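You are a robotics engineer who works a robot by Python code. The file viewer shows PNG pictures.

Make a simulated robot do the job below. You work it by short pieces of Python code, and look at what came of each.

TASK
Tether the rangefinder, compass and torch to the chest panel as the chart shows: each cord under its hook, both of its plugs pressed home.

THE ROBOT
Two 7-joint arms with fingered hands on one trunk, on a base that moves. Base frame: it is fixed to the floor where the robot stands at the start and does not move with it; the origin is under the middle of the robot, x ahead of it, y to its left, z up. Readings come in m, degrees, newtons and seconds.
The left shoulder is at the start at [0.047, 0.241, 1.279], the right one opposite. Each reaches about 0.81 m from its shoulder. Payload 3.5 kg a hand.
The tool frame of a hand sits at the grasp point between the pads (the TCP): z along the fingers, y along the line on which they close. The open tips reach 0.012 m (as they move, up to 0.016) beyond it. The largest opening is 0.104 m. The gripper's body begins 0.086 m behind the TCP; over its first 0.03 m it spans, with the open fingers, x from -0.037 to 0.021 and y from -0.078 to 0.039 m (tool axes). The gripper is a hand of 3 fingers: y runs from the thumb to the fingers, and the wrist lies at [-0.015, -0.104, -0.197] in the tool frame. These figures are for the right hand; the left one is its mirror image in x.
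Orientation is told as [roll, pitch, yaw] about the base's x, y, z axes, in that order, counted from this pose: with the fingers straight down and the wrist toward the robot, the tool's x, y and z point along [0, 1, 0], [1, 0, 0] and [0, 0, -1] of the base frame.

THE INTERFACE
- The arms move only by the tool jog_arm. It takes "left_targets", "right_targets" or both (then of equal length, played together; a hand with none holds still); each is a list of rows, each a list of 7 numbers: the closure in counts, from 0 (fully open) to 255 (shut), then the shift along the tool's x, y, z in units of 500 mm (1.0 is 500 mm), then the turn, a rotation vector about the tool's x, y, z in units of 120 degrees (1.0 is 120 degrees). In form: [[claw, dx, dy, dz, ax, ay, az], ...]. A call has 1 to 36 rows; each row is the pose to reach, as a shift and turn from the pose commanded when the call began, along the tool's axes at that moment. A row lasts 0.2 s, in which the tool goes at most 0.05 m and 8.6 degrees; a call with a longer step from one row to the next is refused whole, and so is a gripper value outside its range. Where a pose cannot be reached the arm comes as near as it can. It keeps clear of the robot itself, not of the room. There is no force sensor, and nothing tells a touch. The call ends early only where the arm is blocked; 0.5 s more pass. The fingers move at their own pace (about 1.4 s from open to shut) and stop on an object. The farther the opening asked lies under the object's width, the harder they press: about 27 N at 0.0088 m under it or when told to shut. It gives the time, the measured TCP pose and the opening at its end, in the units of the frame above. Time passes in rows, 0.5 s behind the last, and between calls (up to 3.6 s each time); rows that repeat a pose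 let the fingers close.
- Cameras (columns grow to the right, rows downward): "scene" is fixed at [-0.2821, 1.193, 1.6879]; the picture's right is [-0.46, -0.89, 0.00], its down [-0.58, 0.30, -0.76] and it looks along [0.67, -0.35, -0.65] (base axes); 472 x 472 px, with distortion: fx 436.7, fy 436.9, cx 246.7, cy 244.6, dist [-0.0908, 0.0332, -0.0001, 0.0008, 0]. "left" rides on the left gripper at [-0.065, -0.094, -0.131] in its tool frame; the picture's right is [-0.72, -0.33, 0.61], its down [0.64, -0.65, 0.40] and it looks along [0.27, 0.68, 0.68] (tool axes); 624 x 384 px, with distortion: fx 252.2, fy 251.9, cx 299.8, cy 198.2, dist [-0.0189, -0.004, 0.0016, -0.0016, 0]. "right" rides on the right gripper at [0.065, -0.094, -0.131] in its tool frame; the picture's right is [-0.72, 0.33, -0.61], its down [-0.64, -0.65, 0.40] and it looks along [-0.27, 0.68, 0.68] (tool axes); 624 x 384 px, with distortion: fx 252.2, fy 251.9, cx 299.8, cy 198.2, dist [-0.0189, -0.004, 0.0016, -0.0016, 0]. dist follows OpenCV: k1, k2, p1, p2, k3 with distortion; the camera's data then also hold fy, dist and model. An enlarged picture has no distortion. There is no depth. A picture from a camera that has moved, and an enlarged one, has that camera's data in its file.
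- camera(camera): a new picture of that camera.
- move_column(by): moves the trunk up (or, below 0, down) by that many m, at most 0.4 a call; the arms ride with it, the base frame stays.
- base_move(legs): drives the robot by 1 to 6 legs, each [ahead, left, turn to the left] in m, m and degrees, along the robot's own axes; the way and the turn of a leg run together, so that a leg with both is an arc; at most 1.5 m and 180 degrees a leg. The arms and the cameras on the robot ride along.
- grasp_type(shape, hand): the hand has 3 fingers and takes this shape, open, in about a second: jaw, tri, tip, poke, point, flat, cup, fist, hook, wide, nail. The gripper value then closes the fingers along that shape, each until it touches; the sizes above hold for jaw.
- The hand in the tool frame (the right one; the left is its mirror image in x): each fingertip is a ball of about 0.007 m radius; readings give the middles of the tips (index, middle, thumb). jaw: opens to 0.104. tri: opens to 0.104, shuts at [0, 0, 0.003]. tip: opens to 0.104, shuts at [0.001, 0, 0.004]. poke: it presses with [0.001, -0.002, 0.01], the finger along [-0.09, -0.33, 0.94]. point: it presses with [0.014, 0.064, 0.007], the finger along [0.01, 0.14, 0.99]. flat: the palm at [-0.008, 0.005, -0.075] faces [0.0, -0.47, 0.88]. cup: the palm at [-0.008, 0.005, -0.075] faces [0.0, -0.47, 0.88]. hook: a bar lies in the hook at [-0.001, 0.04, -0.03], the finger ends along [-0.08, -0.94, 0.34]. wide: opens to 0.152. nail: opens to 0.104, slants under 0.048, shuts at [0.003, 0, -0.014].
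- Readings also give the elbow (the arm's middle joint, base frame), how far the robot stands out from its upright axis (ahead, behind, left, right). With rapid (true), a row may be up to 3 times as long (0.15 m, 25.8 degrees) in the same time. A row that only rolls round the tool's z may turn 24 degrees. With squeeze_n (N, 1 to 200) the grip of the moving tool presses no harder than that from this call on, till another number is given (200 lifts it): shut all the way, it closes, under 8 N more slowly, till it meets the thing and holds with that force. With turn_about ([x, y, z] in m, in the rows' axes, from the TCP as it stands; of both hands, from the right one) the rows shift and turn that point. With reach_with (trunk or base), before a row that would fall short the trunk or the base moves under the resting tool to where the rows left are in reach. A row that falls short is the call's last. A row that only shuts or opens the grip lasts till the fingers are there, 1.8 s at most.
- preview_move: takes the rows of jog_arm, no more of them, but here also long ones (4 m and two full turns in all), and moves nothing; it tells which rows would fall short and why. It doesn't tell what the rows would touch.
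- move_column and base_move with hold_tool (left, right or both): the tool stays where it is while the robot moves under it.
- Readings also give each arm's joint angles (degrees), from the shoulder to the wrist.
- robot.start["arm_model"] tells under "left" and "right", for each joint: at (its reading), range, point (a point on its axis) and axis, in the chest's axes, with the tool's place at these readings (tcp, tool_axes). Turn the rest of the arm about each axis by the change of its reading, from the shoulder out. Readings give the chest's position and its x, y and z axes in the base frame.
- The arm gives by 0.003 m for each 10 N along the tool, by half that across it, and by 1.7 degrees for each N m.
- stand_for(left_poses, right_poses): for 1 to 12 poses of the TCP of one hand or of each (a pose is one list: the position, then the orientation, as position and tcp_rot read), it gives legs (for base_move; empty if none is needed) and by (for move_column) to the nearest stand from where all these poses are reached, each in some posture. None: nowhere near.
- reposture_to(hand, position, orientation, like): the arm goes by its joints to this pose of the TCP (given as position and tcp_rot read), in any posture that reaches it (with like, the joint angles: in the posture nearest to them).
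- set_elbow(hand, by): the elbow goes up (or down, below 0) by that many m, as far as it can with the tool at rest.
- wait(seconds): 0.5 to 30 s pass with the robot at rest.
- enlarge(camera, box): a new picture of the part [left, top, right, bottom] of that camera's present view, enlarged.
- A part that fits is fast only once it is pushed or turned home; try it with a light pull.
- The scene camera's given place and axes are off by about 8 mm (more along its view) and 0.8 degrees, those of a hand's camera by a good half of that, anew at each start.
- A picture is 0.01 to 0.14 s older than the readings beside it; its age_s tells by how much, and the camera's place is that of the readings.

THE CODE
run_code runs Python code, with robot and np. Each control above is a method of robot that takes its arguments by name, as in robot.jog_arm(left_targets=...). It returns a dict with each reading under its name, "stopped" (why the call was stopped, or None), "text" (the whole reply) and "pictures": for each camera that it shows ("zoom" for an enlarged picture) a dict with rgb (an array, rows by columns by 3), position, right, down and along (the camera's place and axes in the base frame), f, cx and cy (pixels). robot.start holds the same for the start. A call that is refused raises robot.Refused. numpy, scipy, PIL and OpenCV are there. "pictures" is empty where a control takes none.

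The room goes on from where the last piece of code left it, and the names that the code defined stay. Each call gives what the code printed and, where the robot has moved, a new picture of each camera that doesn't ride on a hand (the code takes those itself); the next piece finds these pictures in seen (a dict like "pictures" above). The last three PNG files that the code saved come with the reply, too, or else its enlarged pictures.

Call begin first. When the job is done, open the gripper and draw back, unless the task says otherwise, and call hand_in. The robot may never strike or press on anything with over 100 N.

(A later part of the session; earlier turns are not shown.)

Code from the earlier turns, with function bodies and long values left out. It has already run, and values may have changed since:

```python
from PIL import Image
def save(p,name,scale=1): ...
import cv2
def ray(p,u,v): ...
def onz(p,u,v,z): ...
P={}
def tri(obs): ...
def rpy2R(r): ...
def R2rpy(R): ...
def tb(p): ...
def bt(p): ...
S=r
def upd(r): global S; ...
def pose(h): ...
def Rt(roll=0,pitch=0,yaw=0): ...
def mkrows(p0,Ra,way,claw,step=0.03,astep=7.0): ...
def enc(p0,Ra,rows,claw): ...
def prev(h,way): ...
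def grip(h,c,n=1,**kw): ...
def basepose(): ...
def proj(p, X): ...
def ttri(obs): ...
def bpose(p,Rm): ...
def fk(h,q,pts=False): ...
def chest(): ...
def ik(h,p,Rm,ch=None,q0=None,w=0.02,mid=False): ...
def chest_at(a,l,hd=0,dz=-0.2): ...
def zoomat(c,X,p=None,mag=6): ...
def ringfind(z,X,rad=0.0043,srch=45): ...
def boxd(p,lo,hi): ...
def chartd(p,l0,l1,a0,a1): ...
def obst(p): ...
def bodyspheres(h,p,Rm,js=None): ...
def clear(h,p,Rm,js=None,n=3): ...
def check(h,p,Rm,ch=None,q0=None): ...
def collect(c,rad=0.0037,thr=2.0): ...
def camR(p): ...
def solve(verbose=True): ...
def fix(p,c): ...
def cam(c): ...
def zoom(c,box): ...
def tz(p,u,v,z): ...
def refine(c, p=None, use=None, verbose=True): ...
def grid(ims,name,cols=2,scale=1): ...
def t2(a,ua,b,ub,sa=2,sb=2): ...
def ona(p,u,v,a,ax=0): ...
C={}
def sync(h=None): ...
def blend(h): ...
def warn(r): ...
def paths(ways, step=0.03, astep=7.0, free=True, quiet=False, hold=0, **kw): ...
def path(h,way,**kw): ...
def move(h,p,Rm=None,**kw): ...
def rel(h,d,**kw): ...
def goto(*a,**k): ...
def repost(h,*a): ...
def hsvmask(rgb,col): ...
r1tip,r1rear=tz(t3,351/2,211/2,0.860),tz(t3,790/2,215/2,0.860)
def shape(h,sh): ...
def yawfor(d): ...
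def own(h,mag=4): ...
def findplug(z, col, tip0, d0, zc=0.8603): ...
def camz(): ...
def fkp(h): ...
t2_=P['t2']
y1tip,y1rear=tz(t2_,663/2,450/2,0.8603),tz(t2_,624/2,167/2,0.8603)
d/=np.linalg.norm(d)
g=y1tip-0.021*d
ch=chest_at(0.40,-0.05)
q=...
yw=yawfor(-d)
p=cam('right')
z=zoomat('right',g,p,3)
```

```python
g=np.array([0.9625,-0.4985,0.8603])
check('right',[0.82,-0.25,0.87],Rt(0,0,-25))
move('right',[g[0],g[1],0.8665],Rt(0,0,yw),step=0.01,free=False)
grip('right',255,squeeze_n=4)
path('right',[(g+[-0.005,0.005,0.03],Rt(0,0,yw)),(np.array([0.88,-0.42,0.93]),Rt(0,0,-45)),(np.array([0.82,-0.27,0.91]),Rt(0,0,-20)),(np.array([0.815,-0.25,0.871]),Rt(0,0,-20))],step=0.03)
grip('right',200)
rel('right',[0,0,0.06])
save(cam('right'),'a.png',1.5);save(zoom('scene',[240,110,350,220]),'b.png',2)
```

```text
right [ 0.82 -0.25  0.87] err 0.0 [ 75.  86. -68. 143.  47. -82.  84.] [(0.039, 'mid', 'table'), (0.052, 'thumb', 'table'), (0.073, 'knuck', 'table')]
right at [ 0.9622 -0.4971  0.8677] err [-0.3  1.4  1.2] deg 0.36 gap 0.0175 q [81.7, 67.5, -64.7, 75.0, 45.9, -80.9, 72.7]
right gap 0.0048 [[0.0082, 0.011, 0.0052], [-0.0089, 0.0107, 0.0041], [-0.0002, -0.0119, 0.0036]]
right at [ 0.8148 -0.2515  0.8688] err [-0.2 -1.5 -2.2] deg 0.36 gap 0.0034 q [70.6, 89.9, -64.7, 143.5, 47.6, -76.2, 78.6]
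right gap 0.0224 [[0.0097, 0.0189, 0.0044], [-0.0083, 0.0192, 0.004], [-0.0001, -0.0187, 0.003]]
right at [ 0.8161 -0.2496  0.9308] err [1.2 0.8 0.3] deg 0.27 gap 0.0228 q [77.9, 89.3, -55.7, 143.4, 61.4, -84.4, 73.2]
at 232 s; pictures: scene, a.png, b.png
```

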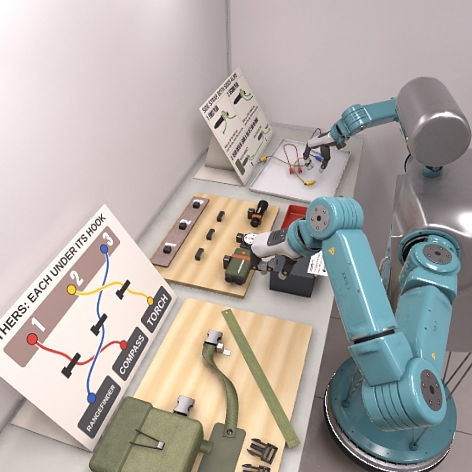

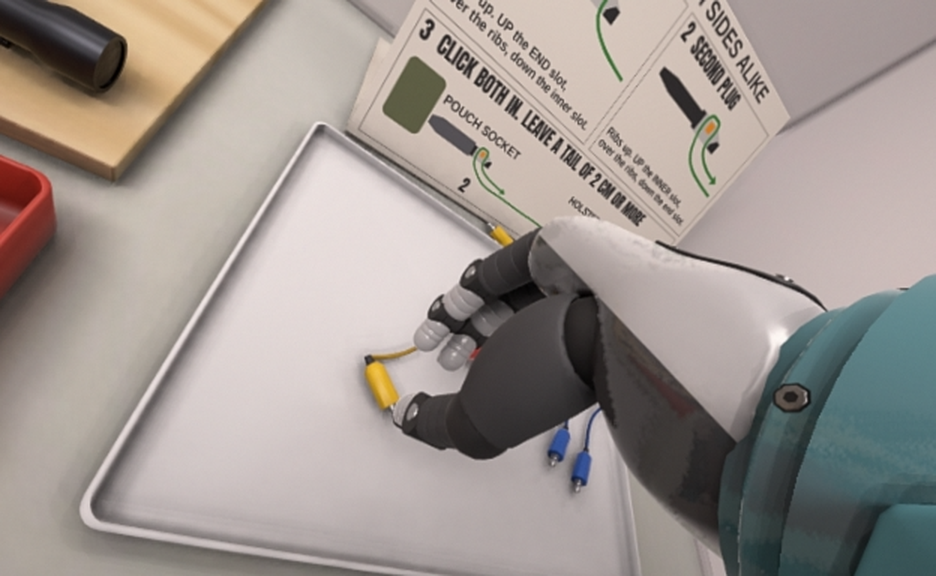

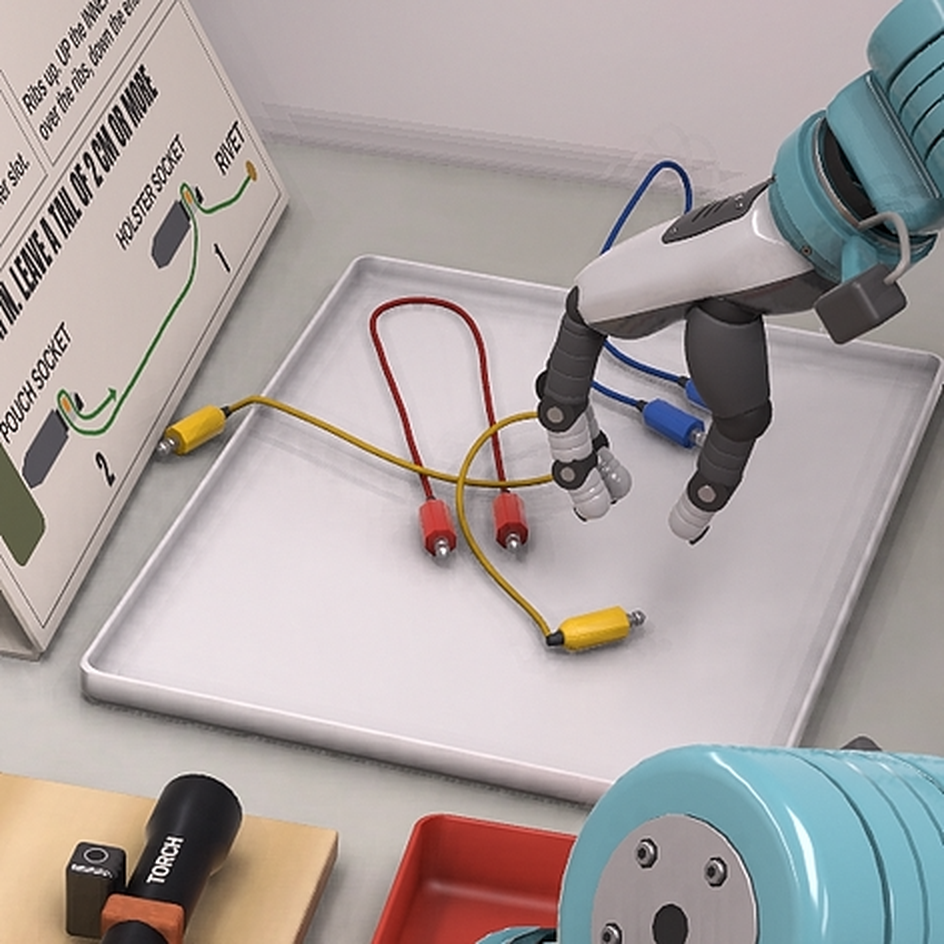

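```python
rel('right',[0,0,0.03],quiet=True)
goto(0.32,0.11,0,hold_tool='both')
shape('right','nail'); grip('right',200,squeeze_n=5)
move('right',[0.82,-0.30,0.95],Rt(0,15,-40))
def lying(c,col,X,zc=0.8603,name='a.png'):
    p=cam(c);z=zoomat(c,np.array(X),p,3)
    # rectify on the plane of the plug's axis, 0.2 mm per pixel
    n=400;us=(np.arange(n)-n/2)*0.0002
    src=np.float32([proj(z,np.array([X[0]-us[i],X[1]-us[j],zc])) for i,j in ((0,0),(0,n-1),(n-1,n-1),(n-1,0))])
    M=cv2.getPerspectiveTransform(src,np.float32([[0,0],[n-1,0],[n-1,n-1],[0,n-1]]));im=cv2.warpPerspective(z['rgb'],M,(n,n))
    m=cv2.morphologyEx(hsvmask(im,col).astype(np.uint8),cv2.MORPH_CLOSE,np.ones((7,7)))
    m=cv2.morphologyEx(m,cv2.MORPH_OPEN,cv2.getStructuringElement(cv2.MORPH_ELLIPSE,(23,23)))
    k,lab,st,ce=cv2.connectedComponentsWithStats(m);i=1+np.argmin(np.linalg.norm(ce[1:]-n/2,axis=1))
    ys,xs=np.nonzero(lab==i);pts=np.c_[X[0]-us[ys],X[1]-us[xs]];cen=pts.mean(0)
    w,v=np.linalg.eigh(np.cov((pts-cen).T));ax=v[:,1]
    def px(q): return (int(round(n/2-(q[1]-X[1])/0.0002)),int(round(n/2-(q[0]-X[0])/0.0002)))
    def dark(q): u,v_=px(q); return im[max(v_-4,0):v_+5,max(u-4,0):u+5].mean()
    if dark(cen+0.018*ax)<dark(cen-0.018*ax): ax=-ax
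    im=im.copy();cv2.line(im,px(cen-0.022*ax),px(cen+0.023*ax),(0,255,0),1);cv2.circle(im,px(cen+0.023*ax),4,(0,255,0),1);cv2.circle(im,px(cen),3,(0,0,0),1)
    grid([im,z],name,2,1.3);print('centre',cen,'pin dir',ax,'yaw',yawfor(ax),yawfor(-ax),'size',np.sqrt(12*w))
    return np.r_[cen,zc],np.r_[ax,0]
g,d=lying('right','yellow',[0.815,-0.255,0.8603])
```

```text
base [ 0.3204  0.1036 -1.1   ]
right gap 0.0225 [[0.0035, 0.0179, -0.0139], [-0.0088, -0.0041, -0.0482], [0.0018, -0.0196, -0.0147]]
right at [ 0.8183 -0.3002  0.9491] err [-1.7 -0.2 -0.9] deg 0.42 gap 0.0232 q [88.4, 69.1, -58.3, 106.6, 68.7, -101.9, 69.5]
centre [ 0.8322 -0.2598] pin dir [-0.7582 -0.652 ] yaw 130.6916628631441 -49.308337136855876 size [0.0126 0.0278]
at 240 s; pictures: scene, a.png
```

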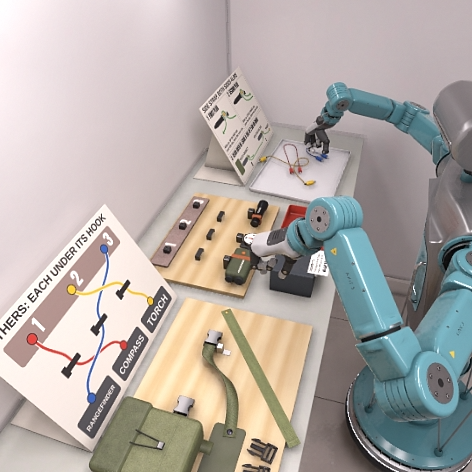

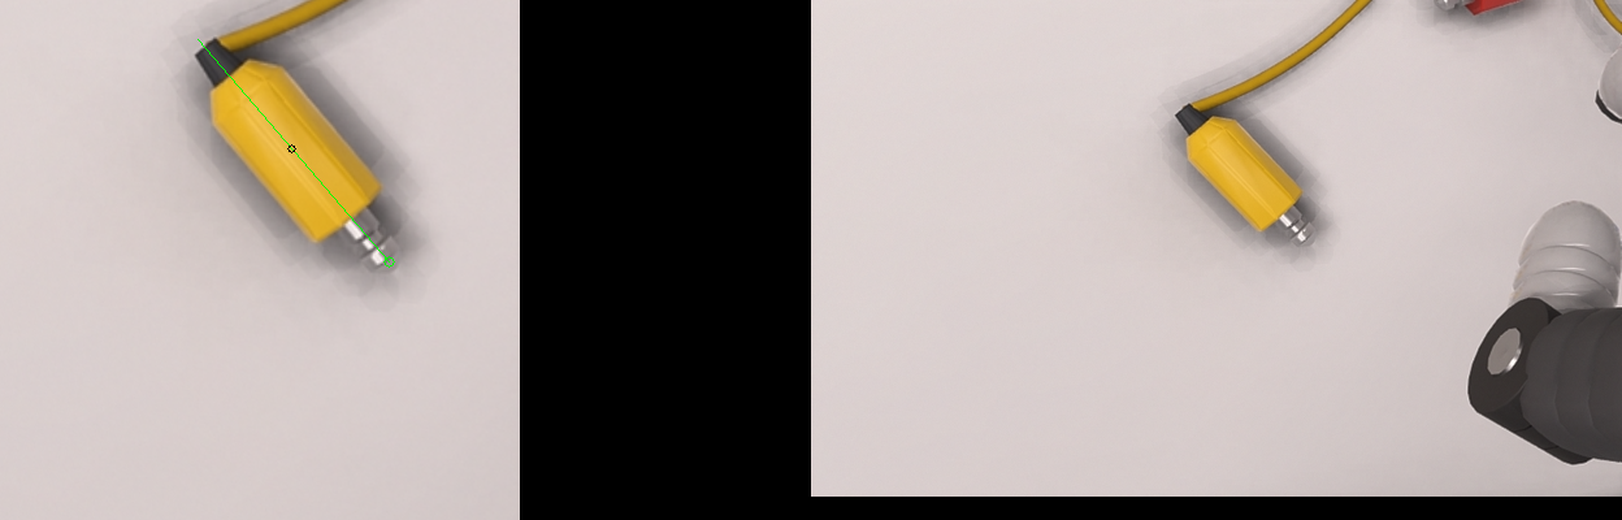

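```python
NAIL=np.array([0.0027,-0.001,-0.0143])
Rg=Rt(0,0,yawfor(-d));tc=g-Rg@NAIL
check('right',[tc[0],tc[1],0.848],Rg)
move('right',[tc[0],tc[1],0.875],Rg);rel('right',[0,0,0],quiet=True)
for zz in (0.853,0.851,0.849,0.847):
    move('right',[tc[0],tc[1],zz],Rg,step=0.008,free=False,quiet=True);print(zz,pose('right')[0],fkp('right'),S['right_fingertips'])
ims=[own('right')]
grip('right',255,squeeze_n=5); ims.append(own('right'))
rel('right',[0,0,0.012],step=0.006); ims.append(own('right'))
for i in range(3):
    upd(robot.wait(seconds=10)); print(S['right_finger_gap'],S['right_fingertips']); ims.append(own('right'))
grid(ims,'a.png',2); save(zoomat('scene',g+[0,0,0.02]),'b.png',2)
```

```text
right [ 0.831 -0.262  0.848] err 0.0 [ 77.  63. -69. 119.  42. -99.  97.] [(0.017, 'mid', 'table'), (0.03, 'thumb', 'table'), (0.051, 'knuck', 'table')]
right at [ 0.8324 -0.2616  0.874 ] err [ 1.6  0.7 -1. ] deg 0.15 gap 0.0232 q [79.0, 63.2, -66.2, 119.2, 44.4, -102.3, 94.9]
0.853 [ 0.8307 -0.2633  0.8525] [ 0.8307 -0.2641  0.8537] [[0.0032, 0.0188, -0.0138], [-0.0092, -0.0041, -0.047], [0.0018, -0.0196, -0.0147]]
0.851 [ 0.832  -0.2639  0.8499] [ 0.8304 -0.263   0.8512] [[0.0032, 0.0188, -0.0138], [-0.0092, -0.0041, -0.047], [0.0018, -0.0196, -0.0147]]
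0.849 [ 0.8313 -0.2627  0.8488] [ 0.8304 -0.2634  0.8495] [[0.0032, 0.0188, -0.0138], [-0.0092, -0.0041, -0.047], [0.0018, -0.0196, -0.0147]]
0.847 [ 0.8302 -0.2627  0.8474] [ 0.8307 -0.2639  0.848 ] [[0.0032, 0.0188, -0.0138], [-0.0092, -0.0041, -0.047], [0.0018, -0.0196, -0.0147]]
right gap 0.0095 [[0.0035, 0.01, -0.0142], [-0.0096, -0.0043, -0.0518], [0.0025, -0.0139, -0.0155]]
right at [ 0.8305 -0.2639  0.8588] err [-0.4 -1.5 -0.2] deg 0.23 gap 0.0087 q [78.1, 63.9, -68.3, 119.2, 43.2, -99.9, 96.2]
0.0087 [[0.0034, 0.0097, -0.0143], [-0.0087, -0.0026, -0.0573], [0.0025, -0.014, -0.0156]]
0.0087 [[0.0034, 0.0097, -0.0143], [-0.0087, -0.0026, -0.0573], [0.0025, -0.014, -0.0156]]
0.0081 [[0.0046, 0.0093, -0.0139], [-0.0087, -0.0026, -0.0573], [0.0028, -0.0139, -0.0147]]
at 276 s; pictures: scene, a.png, b.png
```

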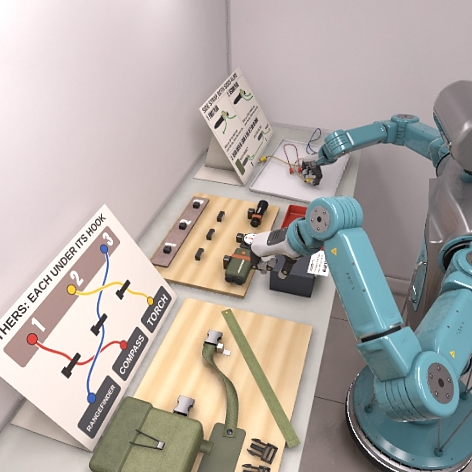

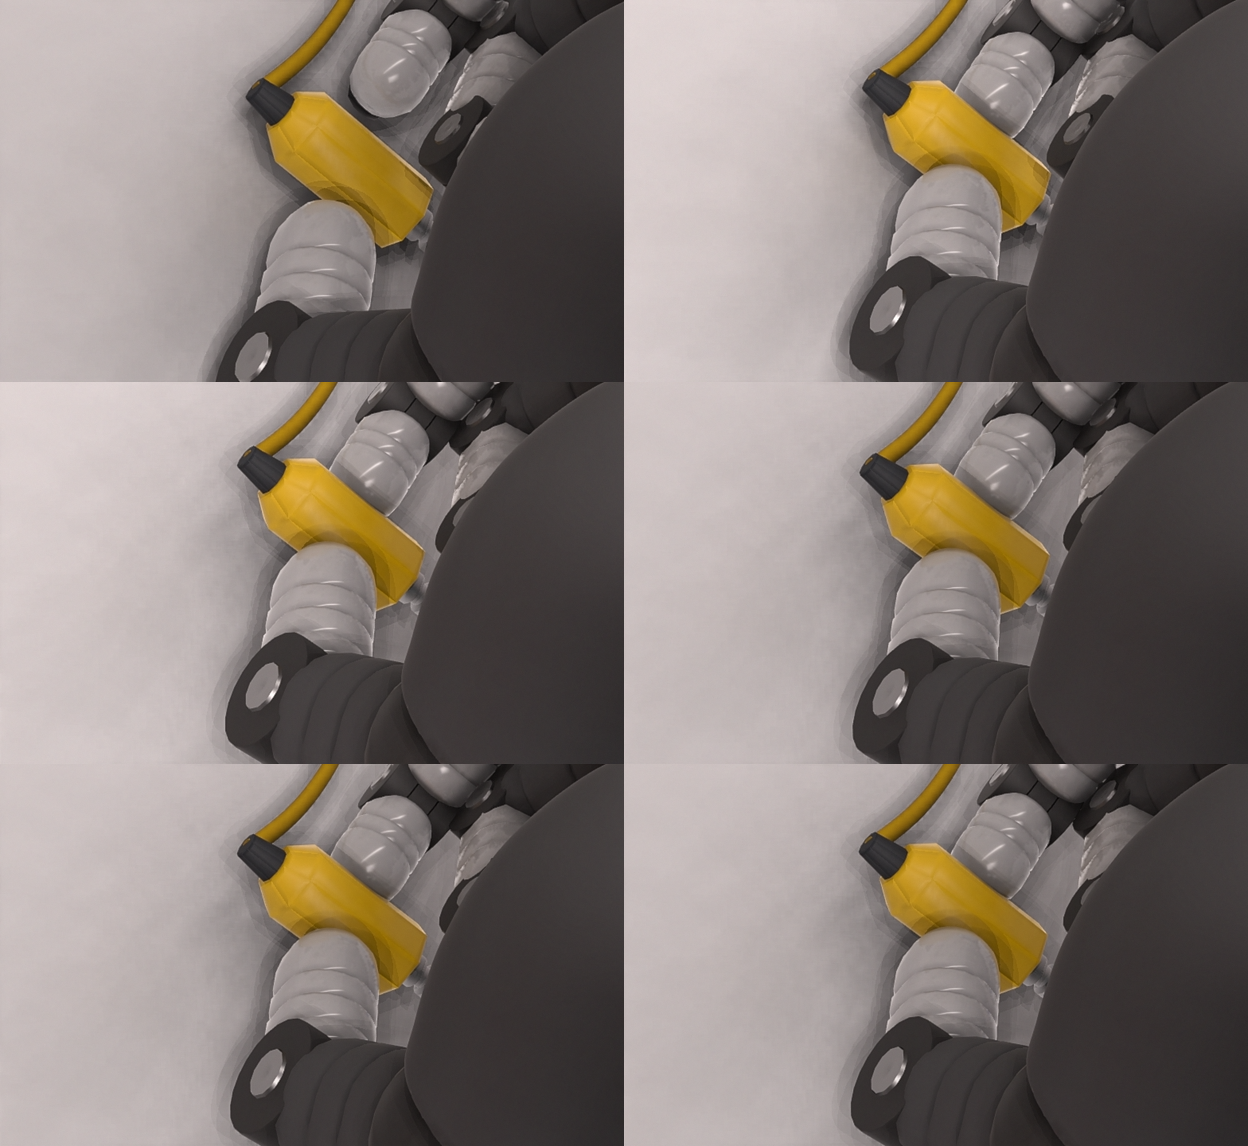

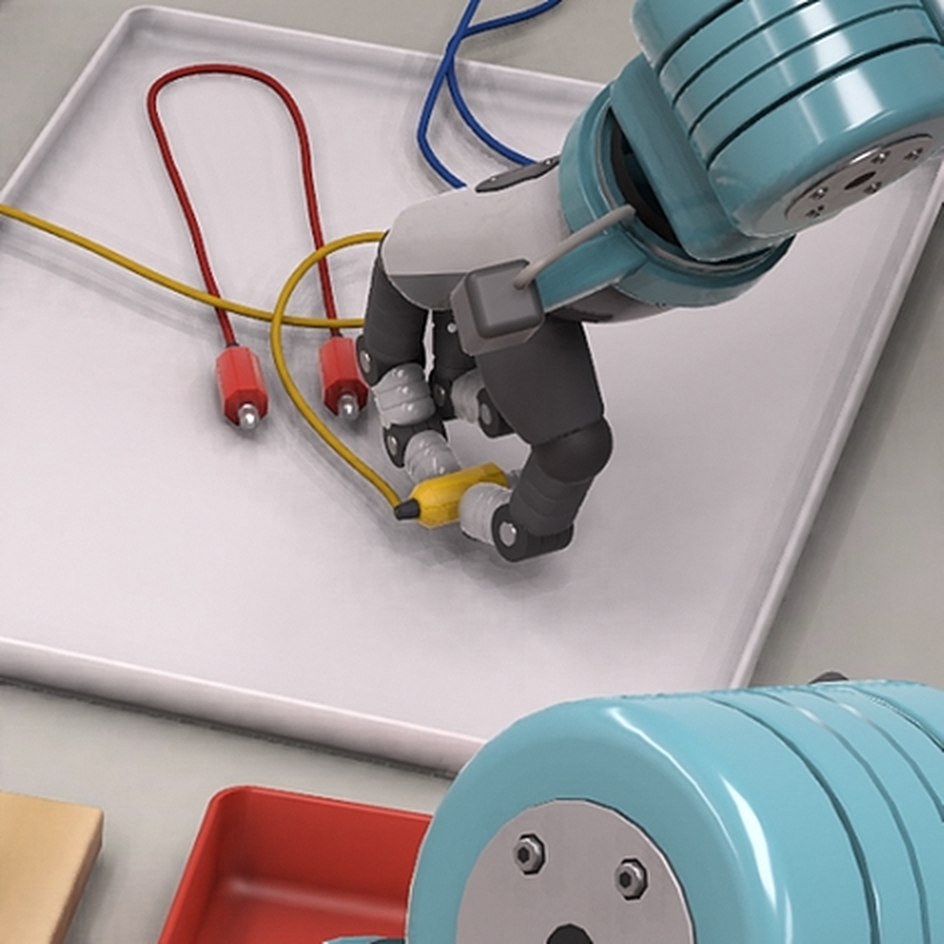

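```python
way=[(np.array([0.86,-0.29,0.98]),Rt(0,0,-40)),(np.array([0.92,-0.33,1.15]),Rt(0,-25,-20)),(np.array([0.96,-0.35,1.27]),Rt(0,-45,-10)),(np.array([0.96,-0.34,1.34]),Rt(0,-50,-10))]
q=None
for p_,R_ in way: q=check('right',p_,R_,q0=q)
path('right',way[:2],step=0.015);a=zoom('scene',[200,10,400,210])
path('right',way[2:],step=0.01);b=zoom('scene',[200,10,400,210])
grid([a,b],'a.png',2,1.5);save(own('right'),'b.png')
```

```text
right [ 0.86 -0.29  0.98] err 0.0 [  92.   64.  -61.  110.   55. -102.   73.] [(0.149, 'mid', 'table'), (0.162, 'thumb', 'table'), (0.183, 'knuck', 'table')]
right [ 0.92 -0.33  1.15] err 0.0 [105.  65. -54. 102.  50. -84.  44.] [(0.227, 'fore', 'table'), (0.235, 'upper', 'table'), (0.245, 'fore', 'rwall')]
right [ 0.96 -0.35  1.27] err 0.0 [110.  62. -49.  89.  51. -64.  28.] [(0.239, 'fore', 'table'), (0.242, 'upper', 'table'), (0.252, 'fore', 'rwall')]
right [ 0.96 -0.34  1.34] err 0.0 [117.  56. -48.  82.  48. -66.  25.] [(0.253, 'upper', 'table'), (0.26, 'fore', 'table'), (0.26, 'upper', 'table')]
right at [ 0.9191 -0.3301  1.151 ] err [-0.9 -0.1  1. ] deg 0.2 gap 0.0081 q [104.7, 65.2, -54.2, 102.0, 50.0, -85.0, 44.1]
right at [ 0.9596 -0.3414  1.3403] err [-0.4 -1.4  0.3] deg 0.35 gap 0.0081 q [116.0, 55.1, -45.8, 82.1, 47.6, -66.8, 23.4]
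at 287 s; pictures: scene, a.png, b.png
```

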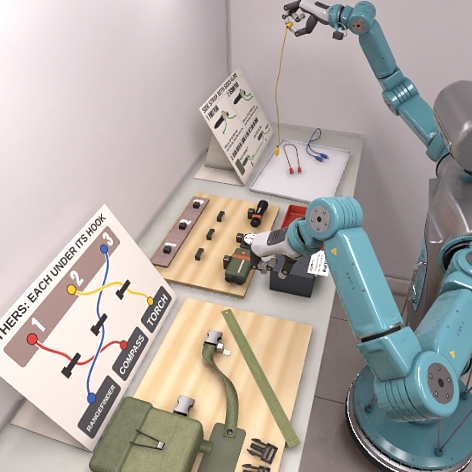

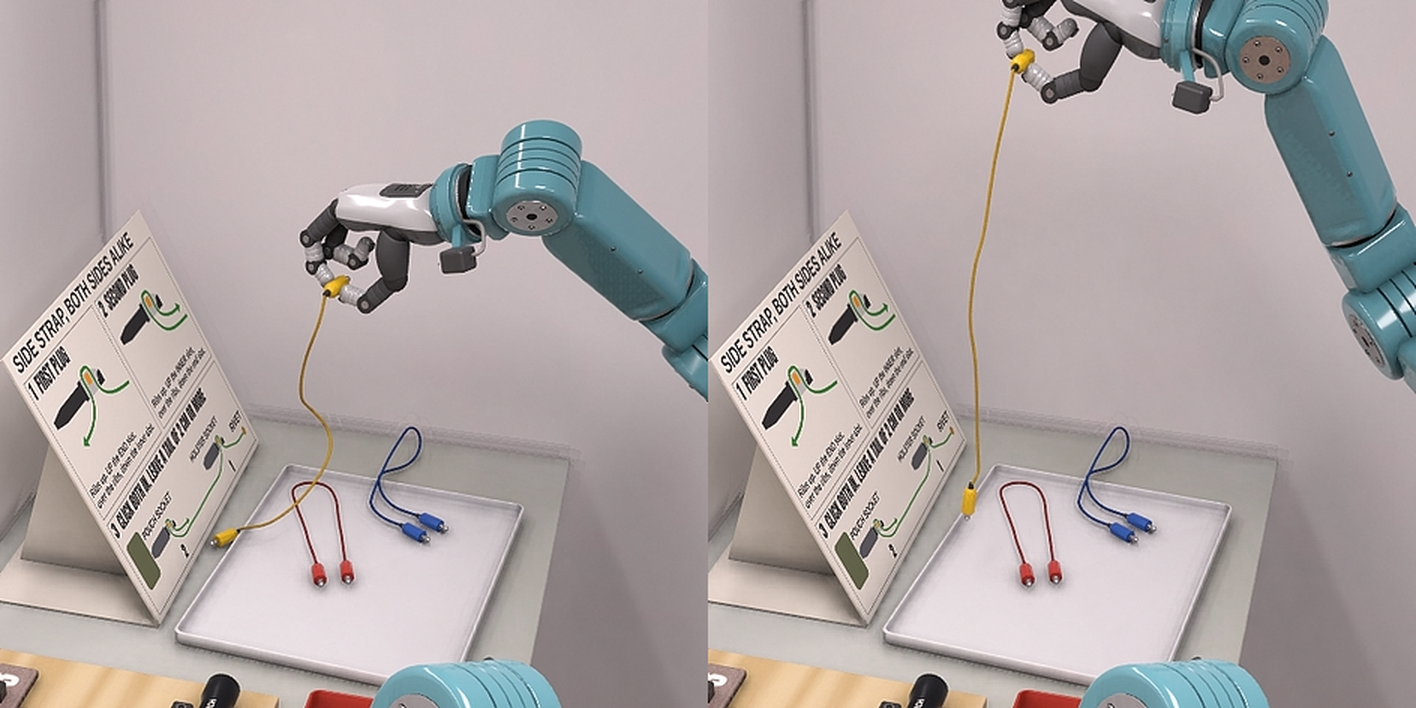

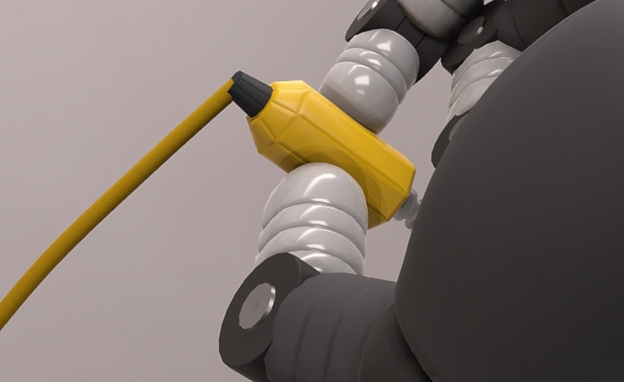

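```python
way=[(np.array([0.95,-0.245,1.33]),Rt(0,-50,-10)),(np.array([0.94,-0.24,1.29]),Rt(0,-45,-10)),(np.array([0.87,-0.225,1.22]),Rt(0,-35,-10)),(np.array([0.80,-0.21,1.10]),Rt(0,-20,-15)),(np.array([0.785,-0.24,0.98]),Rt(0,-5,-15)),(np.array([0.79,-0.32,0.89]),Rt(0,0,-15)),(np.array([0.795,-0.335,0.851]),Rt(0,0,-15))]
q=None
for p_,R_ in way: q=check('right',p_,R_,q0=q)
path('right',way[:1],step=0.008,hold=4)
path('right',way[1:4],step=0.012);a=zoom('scene',[220,60,380,220])
path('right',way[4:6],step=0.012);b=zoom('scene',[220,60,380,220])
grid([a,b],'a.png',2,1.5)
```

```text
right [ 0.95  -0.245  1.33 ] err 0.0 [116.  50. -49.  95.  39. -77.  38.] [(0.246, 'upper', 'table'), (0.255, 'fore', 'table'), (0.255, 'upper', 'table')]
right [ 0.94 -0.24  1.29] err 0.0 [113.  53. -49. 101.  42. -81.  41.] [(0.24, 'upper', 'table'), (0.245, 'fore', 'table'), (0.253, 'upper', 'table')]
right [ 0.87  -0.225  1.22 ] err 0.0 [109.  61. -47. 118.  52. -93.  49.] [(0.236, 'fore', 'table'), (0.239, 'upper', 'table'), (0.254, 'upper', 'table')]
right [ 0.8  -0.21  1.1 ] err 0.0 [ 100.   68.  -48.  136.   60. -104.   66.] [(0.224, 'fore', 'table'), (0.234, 'upper', 'table'), (0.239, 'fore', 'rwall')]
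right [ 0.785 -0.24   0.98 ] err 0.0 [ 84.  79. -52. 135.  62. -89.  65.] [(0.151, 'mid', 'table'), (0.159, 'thumb', 'table'), (0.161, 'thumb', 'redtray')]
right [ 0.79 -0.32  0.89] err 0.0 [ 71.  90. -60. 124.  59. -65.  55.] [(0.059, 'mid', 'table'), (0.072, 'thumb', 'table'), (0.093, 'knuck', 'table')]
right [ 0.795 -0.335  0.851] err 0.0 [ 67.  90. -64. 121.  55. -57.  56.] [(0.02, 'mid', 'table'), (0.033, 'thumb', 'table'), (0.054, 'knuck', 'table')]
right at [ 0.9496 -0.2455  1.3296] err [-0.4 -0.5 -0.4] deg 0.35 gap 0.0081 q [114.8, 49.4, -47.3, 95.5, 38.8, -77.5, 37.5]
right at [ 0.8025 -0.2101  1.0997] err [ 2.5 -0.1 -0.3] deg 0.2 gap 0.0081 q [105.9, 68.4, -53.6, 135.2, 61.1, -102.1, 67.3]
right at [ 0.7893 -0.3208  0.8886] err [-0.7 -0.8 -1.4] deg 0.47 gap 0.0081 q [77.5, 90.6, -65.9, 125.1, 58.9, -65.1, 55.7]
at 302 s; pictures: scene, a.png
```

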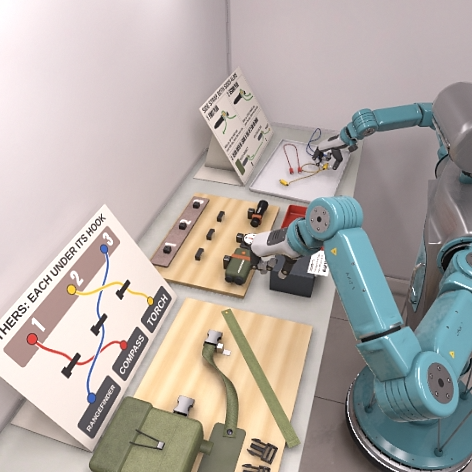

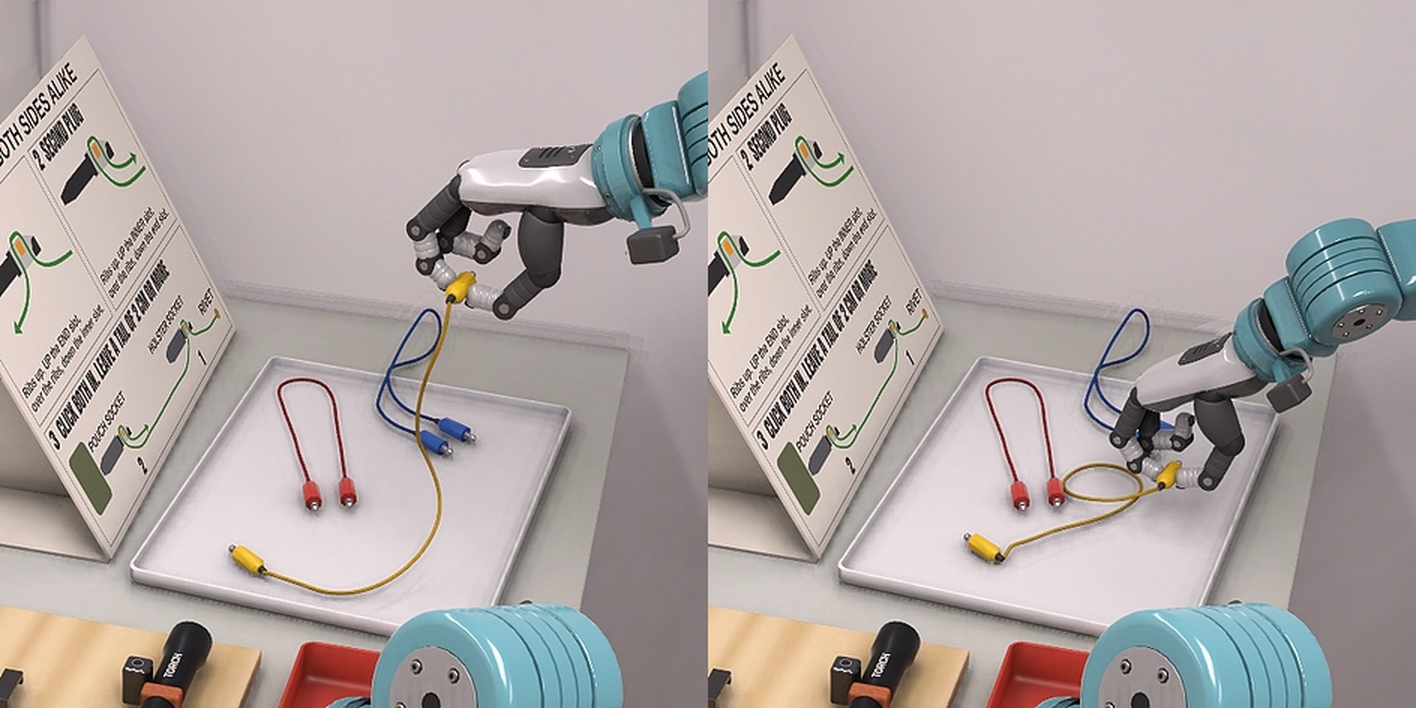

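```python
path('right',[(np.array([0.785,-0.345,0.875]),Rt(0,0,-15)),(np.array([0.785,-0.35,0.850]),Rt(0,0,-15))],step=0.008,free=False)
grip('right',200)
rel('right',[0,0,0.04],step=0.01)
move('right',[0.87,-0.40,0.99],Rt(0,20,-15))
save(cam('right'),'a.png',2);save(zoom('scene',[240,110,350,220]),'b.png',2)
```

```text
right at [ 0.7861 -0.3493  0.849 ] err [ 1.1  0.7 -1. ] deg 0.22 gap 0.0081 q [72.7, 93.5, -69.9, 120.8, 56.5, -54.6, 54.1]
right gap 0.022 [[0.0024, 0.0177, -0.0135], [-0.0092, -0.0026, -0.048], [0.003, -0.019, -0.015]]
right at [ 0.7859 -0.3496  0.8902] err [0.9 0.4 0.2] deg 0.33 gap 0.0219 q [75.7, 94.2, -65.0, 121.6, 62.8, -60.3, 50.0]
right at [ 0.8707 -0.3986  0.9889] err [ 0.7  1.4 -1.1] deg 0.15 gap 0.0217 q [98.1, 60.6, -57.7, 67.6, 71.2, -98.3, 15.7]
at 312 s; pictures: scene, a.png, b.png
```

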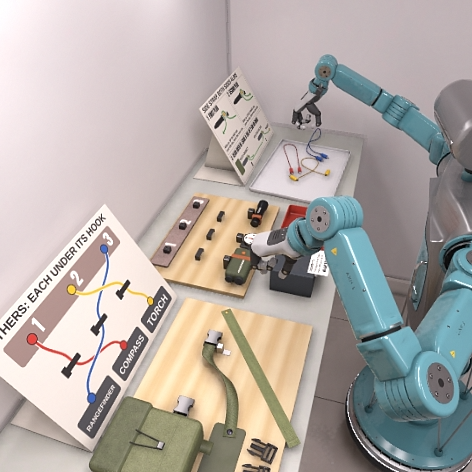

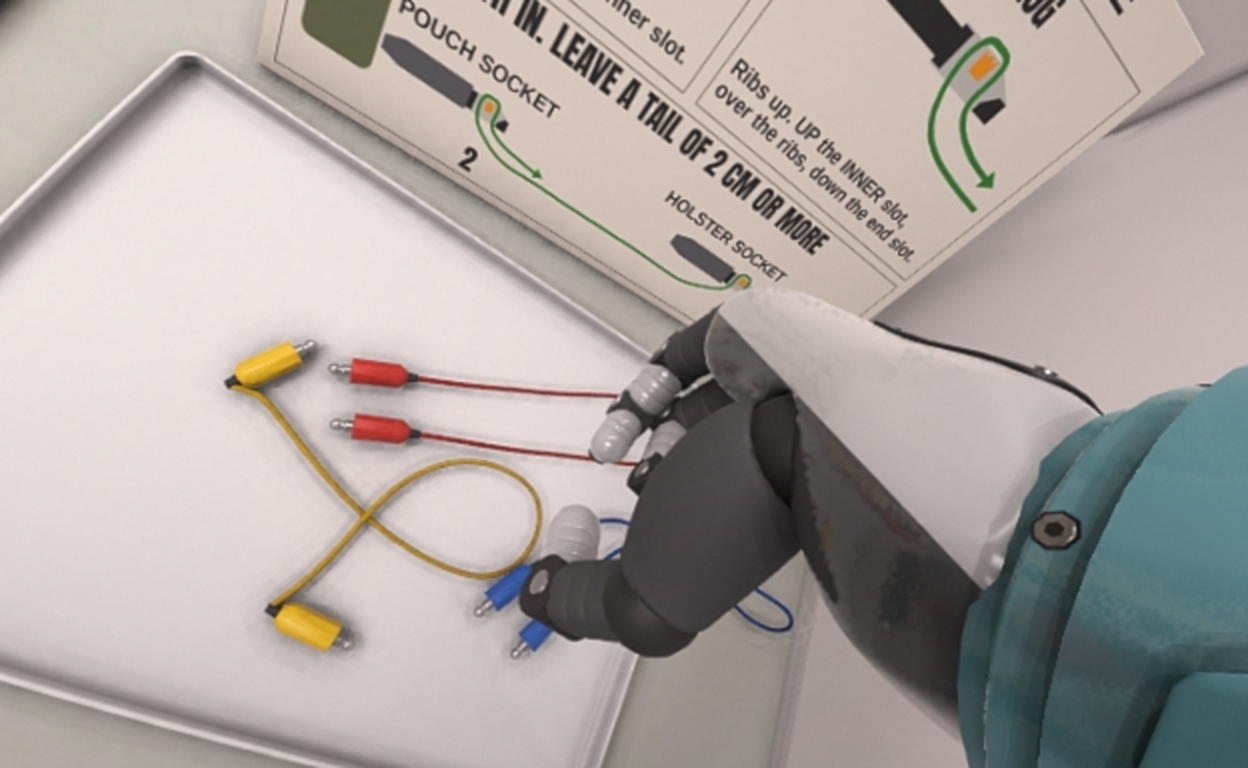

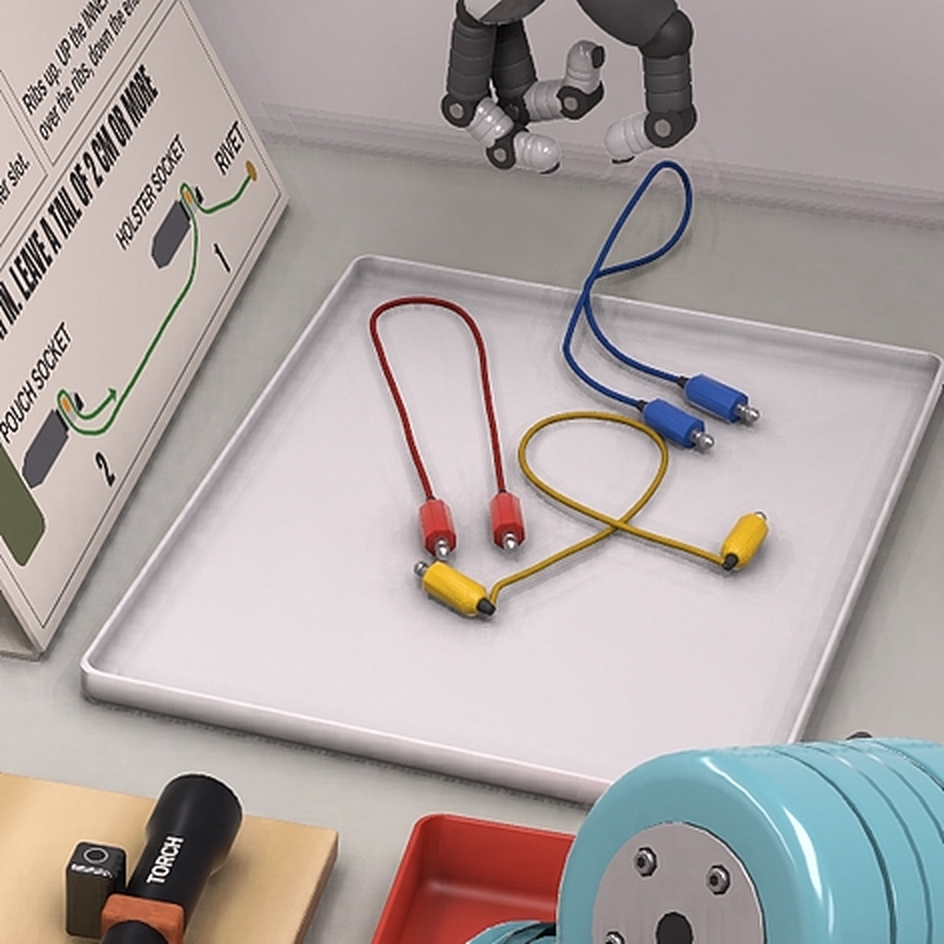

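```python
g,d=lying('right','red',[0.912,-0.322,0.8603])
shape('right','tri'); grip('right',208,squeeze_n=4)
Rg=Rt(0,0,yawfor(d));g2=g+0.001*d
move('right',g2+[0,0,0.03],Rg);rel('right',[0,0,0],quiet=True)
move('right',[g2[0],g2[1],0.8668],Rg,step=0.01,free=False)
grip('right',255,squeeze_n=4)
rel('right',[0.026,0.0,0.002],step=0.013,free=False)
grip('right',205)
rel('right',[0,0,0.05],step=0.015)
shape('right','nail'); grip('right',200,squeeze_n=5)
move('right',[0.93,-0.37,0.94],Rt(0,12,5))
g,d=lying('right','red',g+[0.026,0,0],name='b.png')
```

```text
centre [ 0.9116 -0.3204] pin dir [-0.3244  0.9459] yaw 18.930363492121487 -161.06963650787853 size [0.0123 0.0268]
right gap 0.0197 [[0.0091, 0.016, 0.004], [-0.0093, 0.0154, 0.0039], [-0.0002, -0.0174, 0.0029]]
right at [ 0.9106 -0.3192  0.8912] err [-0.7  0.3  0.9] deg 0.32 gap 0.0201 q [77.7, 67.2, -57.1, 85.6, 82.9, -61.6, -5.7]
right at [ 0.9109 -0.3201  0.8659] err [-0.4 -0.7 -0.9] deg 0.35 gap 0.0201 q [74.7, 67.0, -57.6, 84.8, 82.5, -58.2, -6.4]
right gap 0.0098 [[0.0099, 0.0106, 0.0043], [-0.0091, 0.0111, 0.0039], [-0.0008, -0.0144, 0.0028]]
right at [ 0.9384 -0.3208  0.8683] err [ 1.  -1.3 -0.5] deg 0.16 gap 0.0085 q [77.4, 61.3, -57.2, 76.7, 82.4, -60.5, -10.5]
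right gap 0.0189 [[0.0092, 0.0183, 0.004], [-0.0074, 0.0161, 0.0041], [0.0, -0.0181, 0.0033]]
right at [ 0.9358 -0.3199  0.9181] err [-1.6 -0.4 -0.7] deg 0.16 gap 0.0194 q [82.7, 61.2, -55.3, 77.1, 82.3, -67.5, -9.4]
right gap 0.0225 [[0.0023, 0.0175, -0.014], [-0.0088, -0.0041, -0.0486], [0.0017, -0.0186, -0.0146]]
right at [ 0.929  -0.3704  0.9385] err [-1.  -0.4 -1.5] deg 0.52 gap 0.0227 q [92.8, 55.1, -58.3, 61.7, 74.8, -82.7, -3.7]
centre [ 0.9359 -0.3206] pin dir [-0.3531  0.9356] yaw 20.676215611347732 -159.32378438865226 size [0.0124 0.0268]
at 328 s; pictures: scene, a.png, b.png
```

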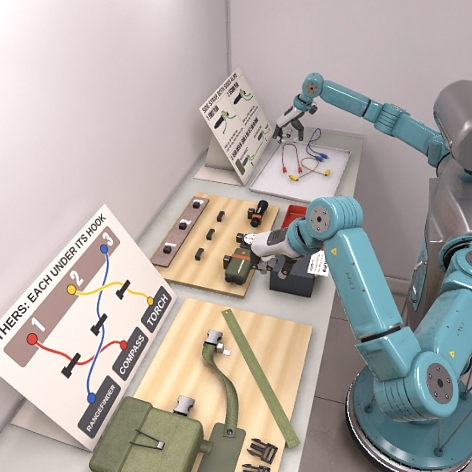

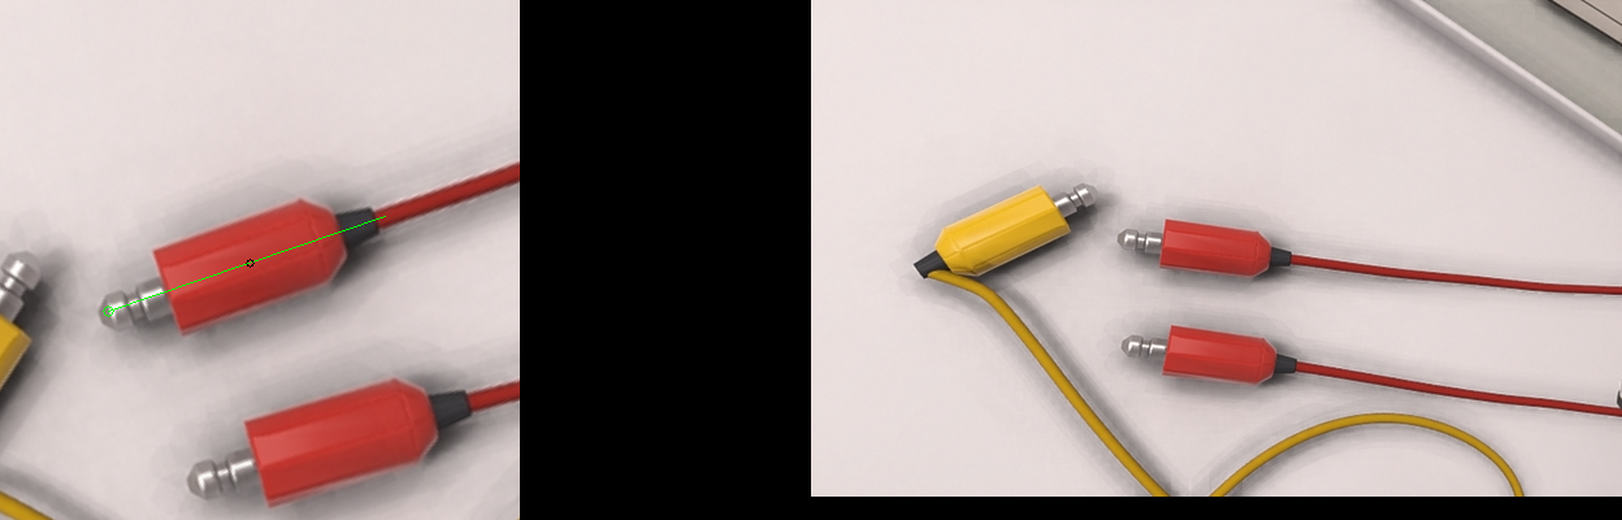

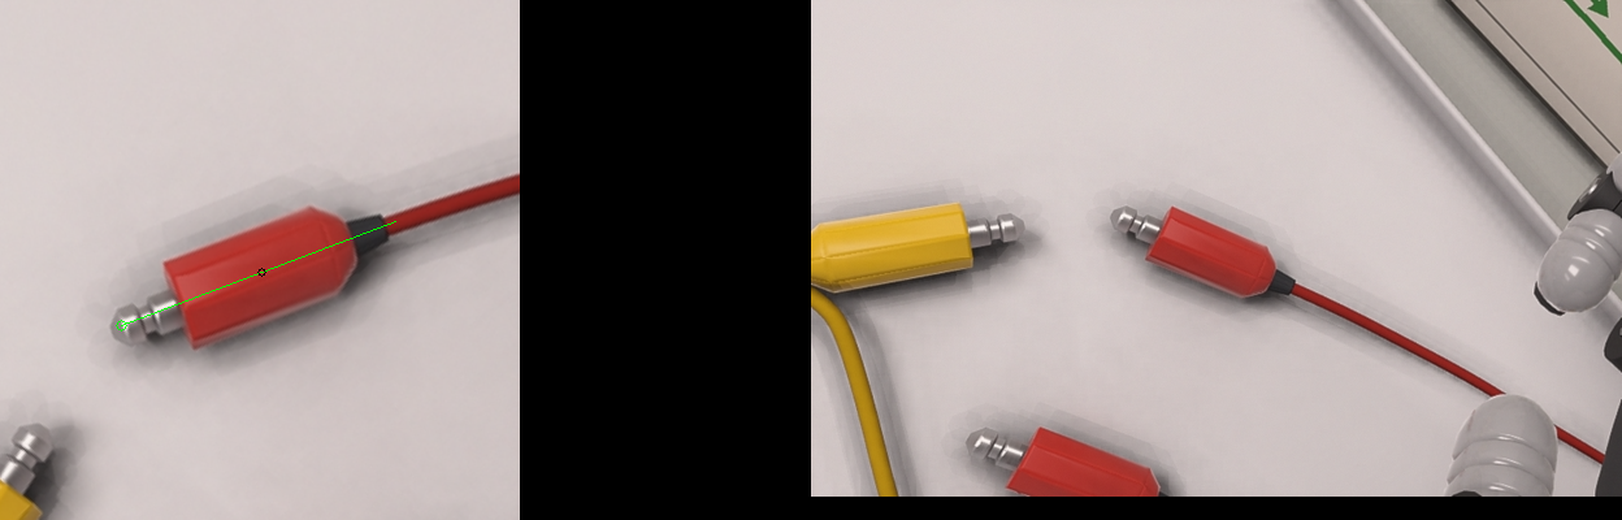

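```python
def nailgrab(h,g,d,ztray=0.8543):
    ys=[yawfor(d),yawfor(-d)];yw=min(ys,key=abs);Rg=Rt(0,0,yw);N=NAIL*[1 if h=='right' else -1,1,1];tc=g-Rg@N
    check(h,[tc[0],tc[1],ztray-0.007],Rg)
    move(h,[tc[0],tc[1],ztray+0.022],Rg,quiet=True);rel(h,[0,0,0],quiet=True)
    move(h,[tc[0],tc[1],ztray-0.0073],Rg,step=0.008,free=False);a=own(h)
    grip(h,255,squeeze_n=5); rel(h,[0,0,0.024],step=0.008); upd(robot.wait(seconds=3)); print(S[h+'_finger_gap'])
    grid([a,own(h)],'a.png',2)
nailgrab('right',g,d)
ch=chest_at(0.36,0.03)
for yw in (-10,-30,-50): q=check('left',[0.90,-0.20,0.98],Rt(-22,0,yw),ch,[100,30,-70,90,80,-80,60])
for o in ((10,-45,-30),(20,-50,-20),(0,-60,-30)): check('left',[0.90,-0.18,1.40],Rt(*o),ch,q)
for yw in (-20,0,20): check('right',[0.90,-0.20,0.98],Rt(22,0,yw),ch)
check('right',[0.90,-0.20,1.42],Rt(0,-55,10),ch)
```

```text
right [ 0.938 -0.323  0.847] err 0.0 [ 74.  60. -55.  75.  83. -59. -14.] [(0.016, 'mid', 'table'), (0.029, 'thumb', 'table'), (0.05, 'knuck', 'table')]
right at [ 0.9396 -0.3237  0.8463] err [ 1.9 -0.9 -0.7] deg 0.02 gap 0.0228 q [75.3, 60.7, -57.3, 74.6, 83.7, -57.9, -14.5]
right gap 0.0138 [[0.0037, 0.0131, -0.014], [-0.0081, -0.0037, -0.0468], [0.0015, -0.0143, -0.0142]]
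right at [ 0.9372 -0.3238  0.8704] err [-0.6 -1.1 -0.6] deg 0.02 gap 0.0079 q [77.5, 61.2, -56.4, 75.6, 83.6, -61.1, -13.5]
0.0079
left [ 0.9  -0.2   0.98] err 0.0 [108. -14. -78.  70.  58. -73.  83.] [(0.106, 'upper', 'box'), (0.115, 'fore', 'box'), (0.129, 'fore', 'box')]
left [ 0.9  -0.2   0.98] err 0.0 [105. -12. -74.  64.  70. -65.  54.] [(0.097, 'upper', 'box'), (0.102, 'fore', 'box'), (0.119, 'fore', 'box')]
left [ 0.9  -0.2   0.98] err 0.0 [104. -16. -68.  49.  85. -65.  19.] [(0.096, 'upper', 'box'), (0.1, 'fore', 'box'), (0.117, 'fore', 'box')]
left [ 0.9  -0.18  1.4 ] err 0.0076 [163. -22. -90.  34.  83. -58.  43.] [(0.236, 'upper', 'box'), (0.274, 'upper', 'box'), (0.283, 'upper', 'table')]
left [ 0.9  -0.18  1.4 ] err 0.0546 [160. -22. -84.  42.  56. -75.  57.] [(0.233, 'upper', 'box'), (0.27, 'upper', 'box'), (0.28, 'upper', 'table')]
left [ 0.9  -0.18  1.4 ] err 0.0 [143. -11. -68.  63.  39. -59.  63.] [(0.206, 'upper', 'box'), (0.232, 'upper', 'box'), (0.258, 'upper', 'table')]
right [ 0.9  -0.2   0.98] err 0.0 [ 87.  61. -53. 126.  62. -87.  85.] [(0.138, 'fore', 'table'), (0.141, 'mid', 'table'), (0.148, 'thumb', 'redtray')]
right [ 0.9  -0.2   0.98] err 0.0 [ 86.  64. -52. 119.  76. -74.  59.] [(0.141, 'mid', 'table'), (0.143, 'fore', 'table'), (0.154, 'thumb', 'redtray')]
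right [ 0.9  -0.2   0.98] err 0.0 [ 86.  62. -51. 108.  92. -72.  30.] [(0.138, 'fore', 'table'), (0.141, 'mid', 'table'), (0.149, 'mid', 'Rchart')]
right [ 0.9  -0.2   1.42] err 0.0 [131.  41. -41.  96.  54. -84.  34.] [(0.235, 'upper', 'table'), (0.252, 'fore', 'rwall'), (0.256, 'upper', 'table')]
at 335 s; pictures: scene, a.png
```

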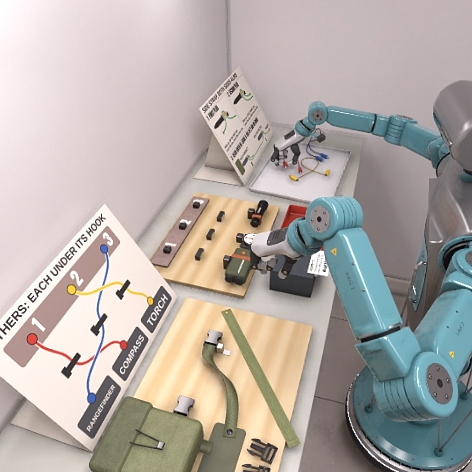

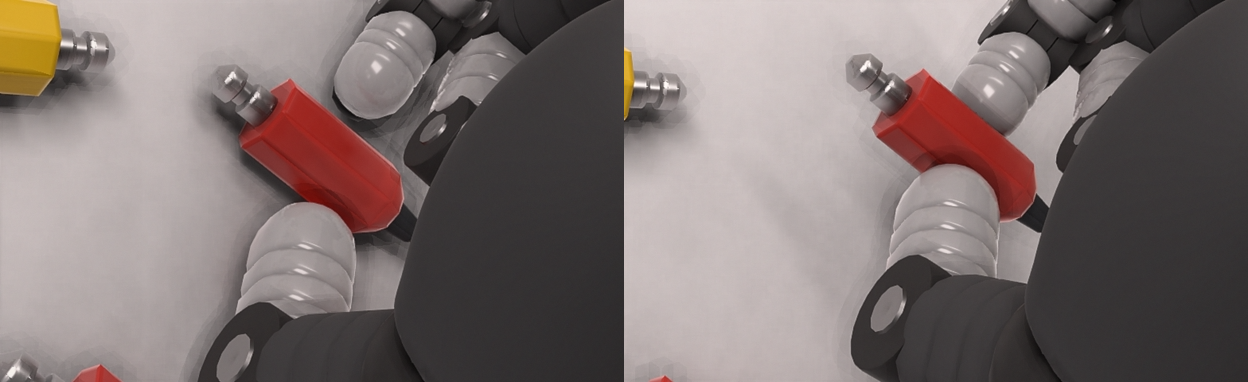

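```python
way=[(np.array([0.92,-0.33,1.0]),Rt(0,-5,15)),(np.array([0.90,-0.32,1.18]),Rt(0,-30,10)),(np.array([0.89,-0.31,1.30]),Rt(0,-45,10)),(np.array([0.89,-0.31,1.40]),Rt(0,-55,10))]
path('right',way,step=0.012)
a=zoom('scene',[200,0,400,200])
move('right',[0.88,0.03,1.43],Rt(0,-55,15),step=0.012)
goto(0.38,0.10,0)
shape('left','tri');grip('left',170,squeeze_n=10)
b=zoom('scene',[100,0,400,300]);grid([a,b],'a.png',2,1.5);save(cam('left'),'b.png',1.5);print(pose('right')[0],pose('left')[0])
```

```text
right at [ 0.8901 -0.3105  1.3997] err [ 0.1 -0.5 -0.3] deg 0.25 gap 0.0079 q [119.4, 58.3, -36.3, 80.8, 72.5, -67.1, 6.4]
right at [0.881  0.0293 1.4305] err [ 1.  -0.7  0.5] deg 0.1 gap 0.0079 q [133.1, 22.7, -52.5, 89.5, 46.4, -78.7, 46.3]
base [ 0.3776  0.1058 -1.1   ]
left gap 0.0335 [[-0.0086, 0.0228, 0.0038], [0.0087, 0.024, 0.0043], [-0.0008, -0.0245, 0.0035]]
[0.9402 0.0253 1.4301] [0.8597 0.4149 1.0781]
at 356 s; pictures: scene, a.png, b.png
```

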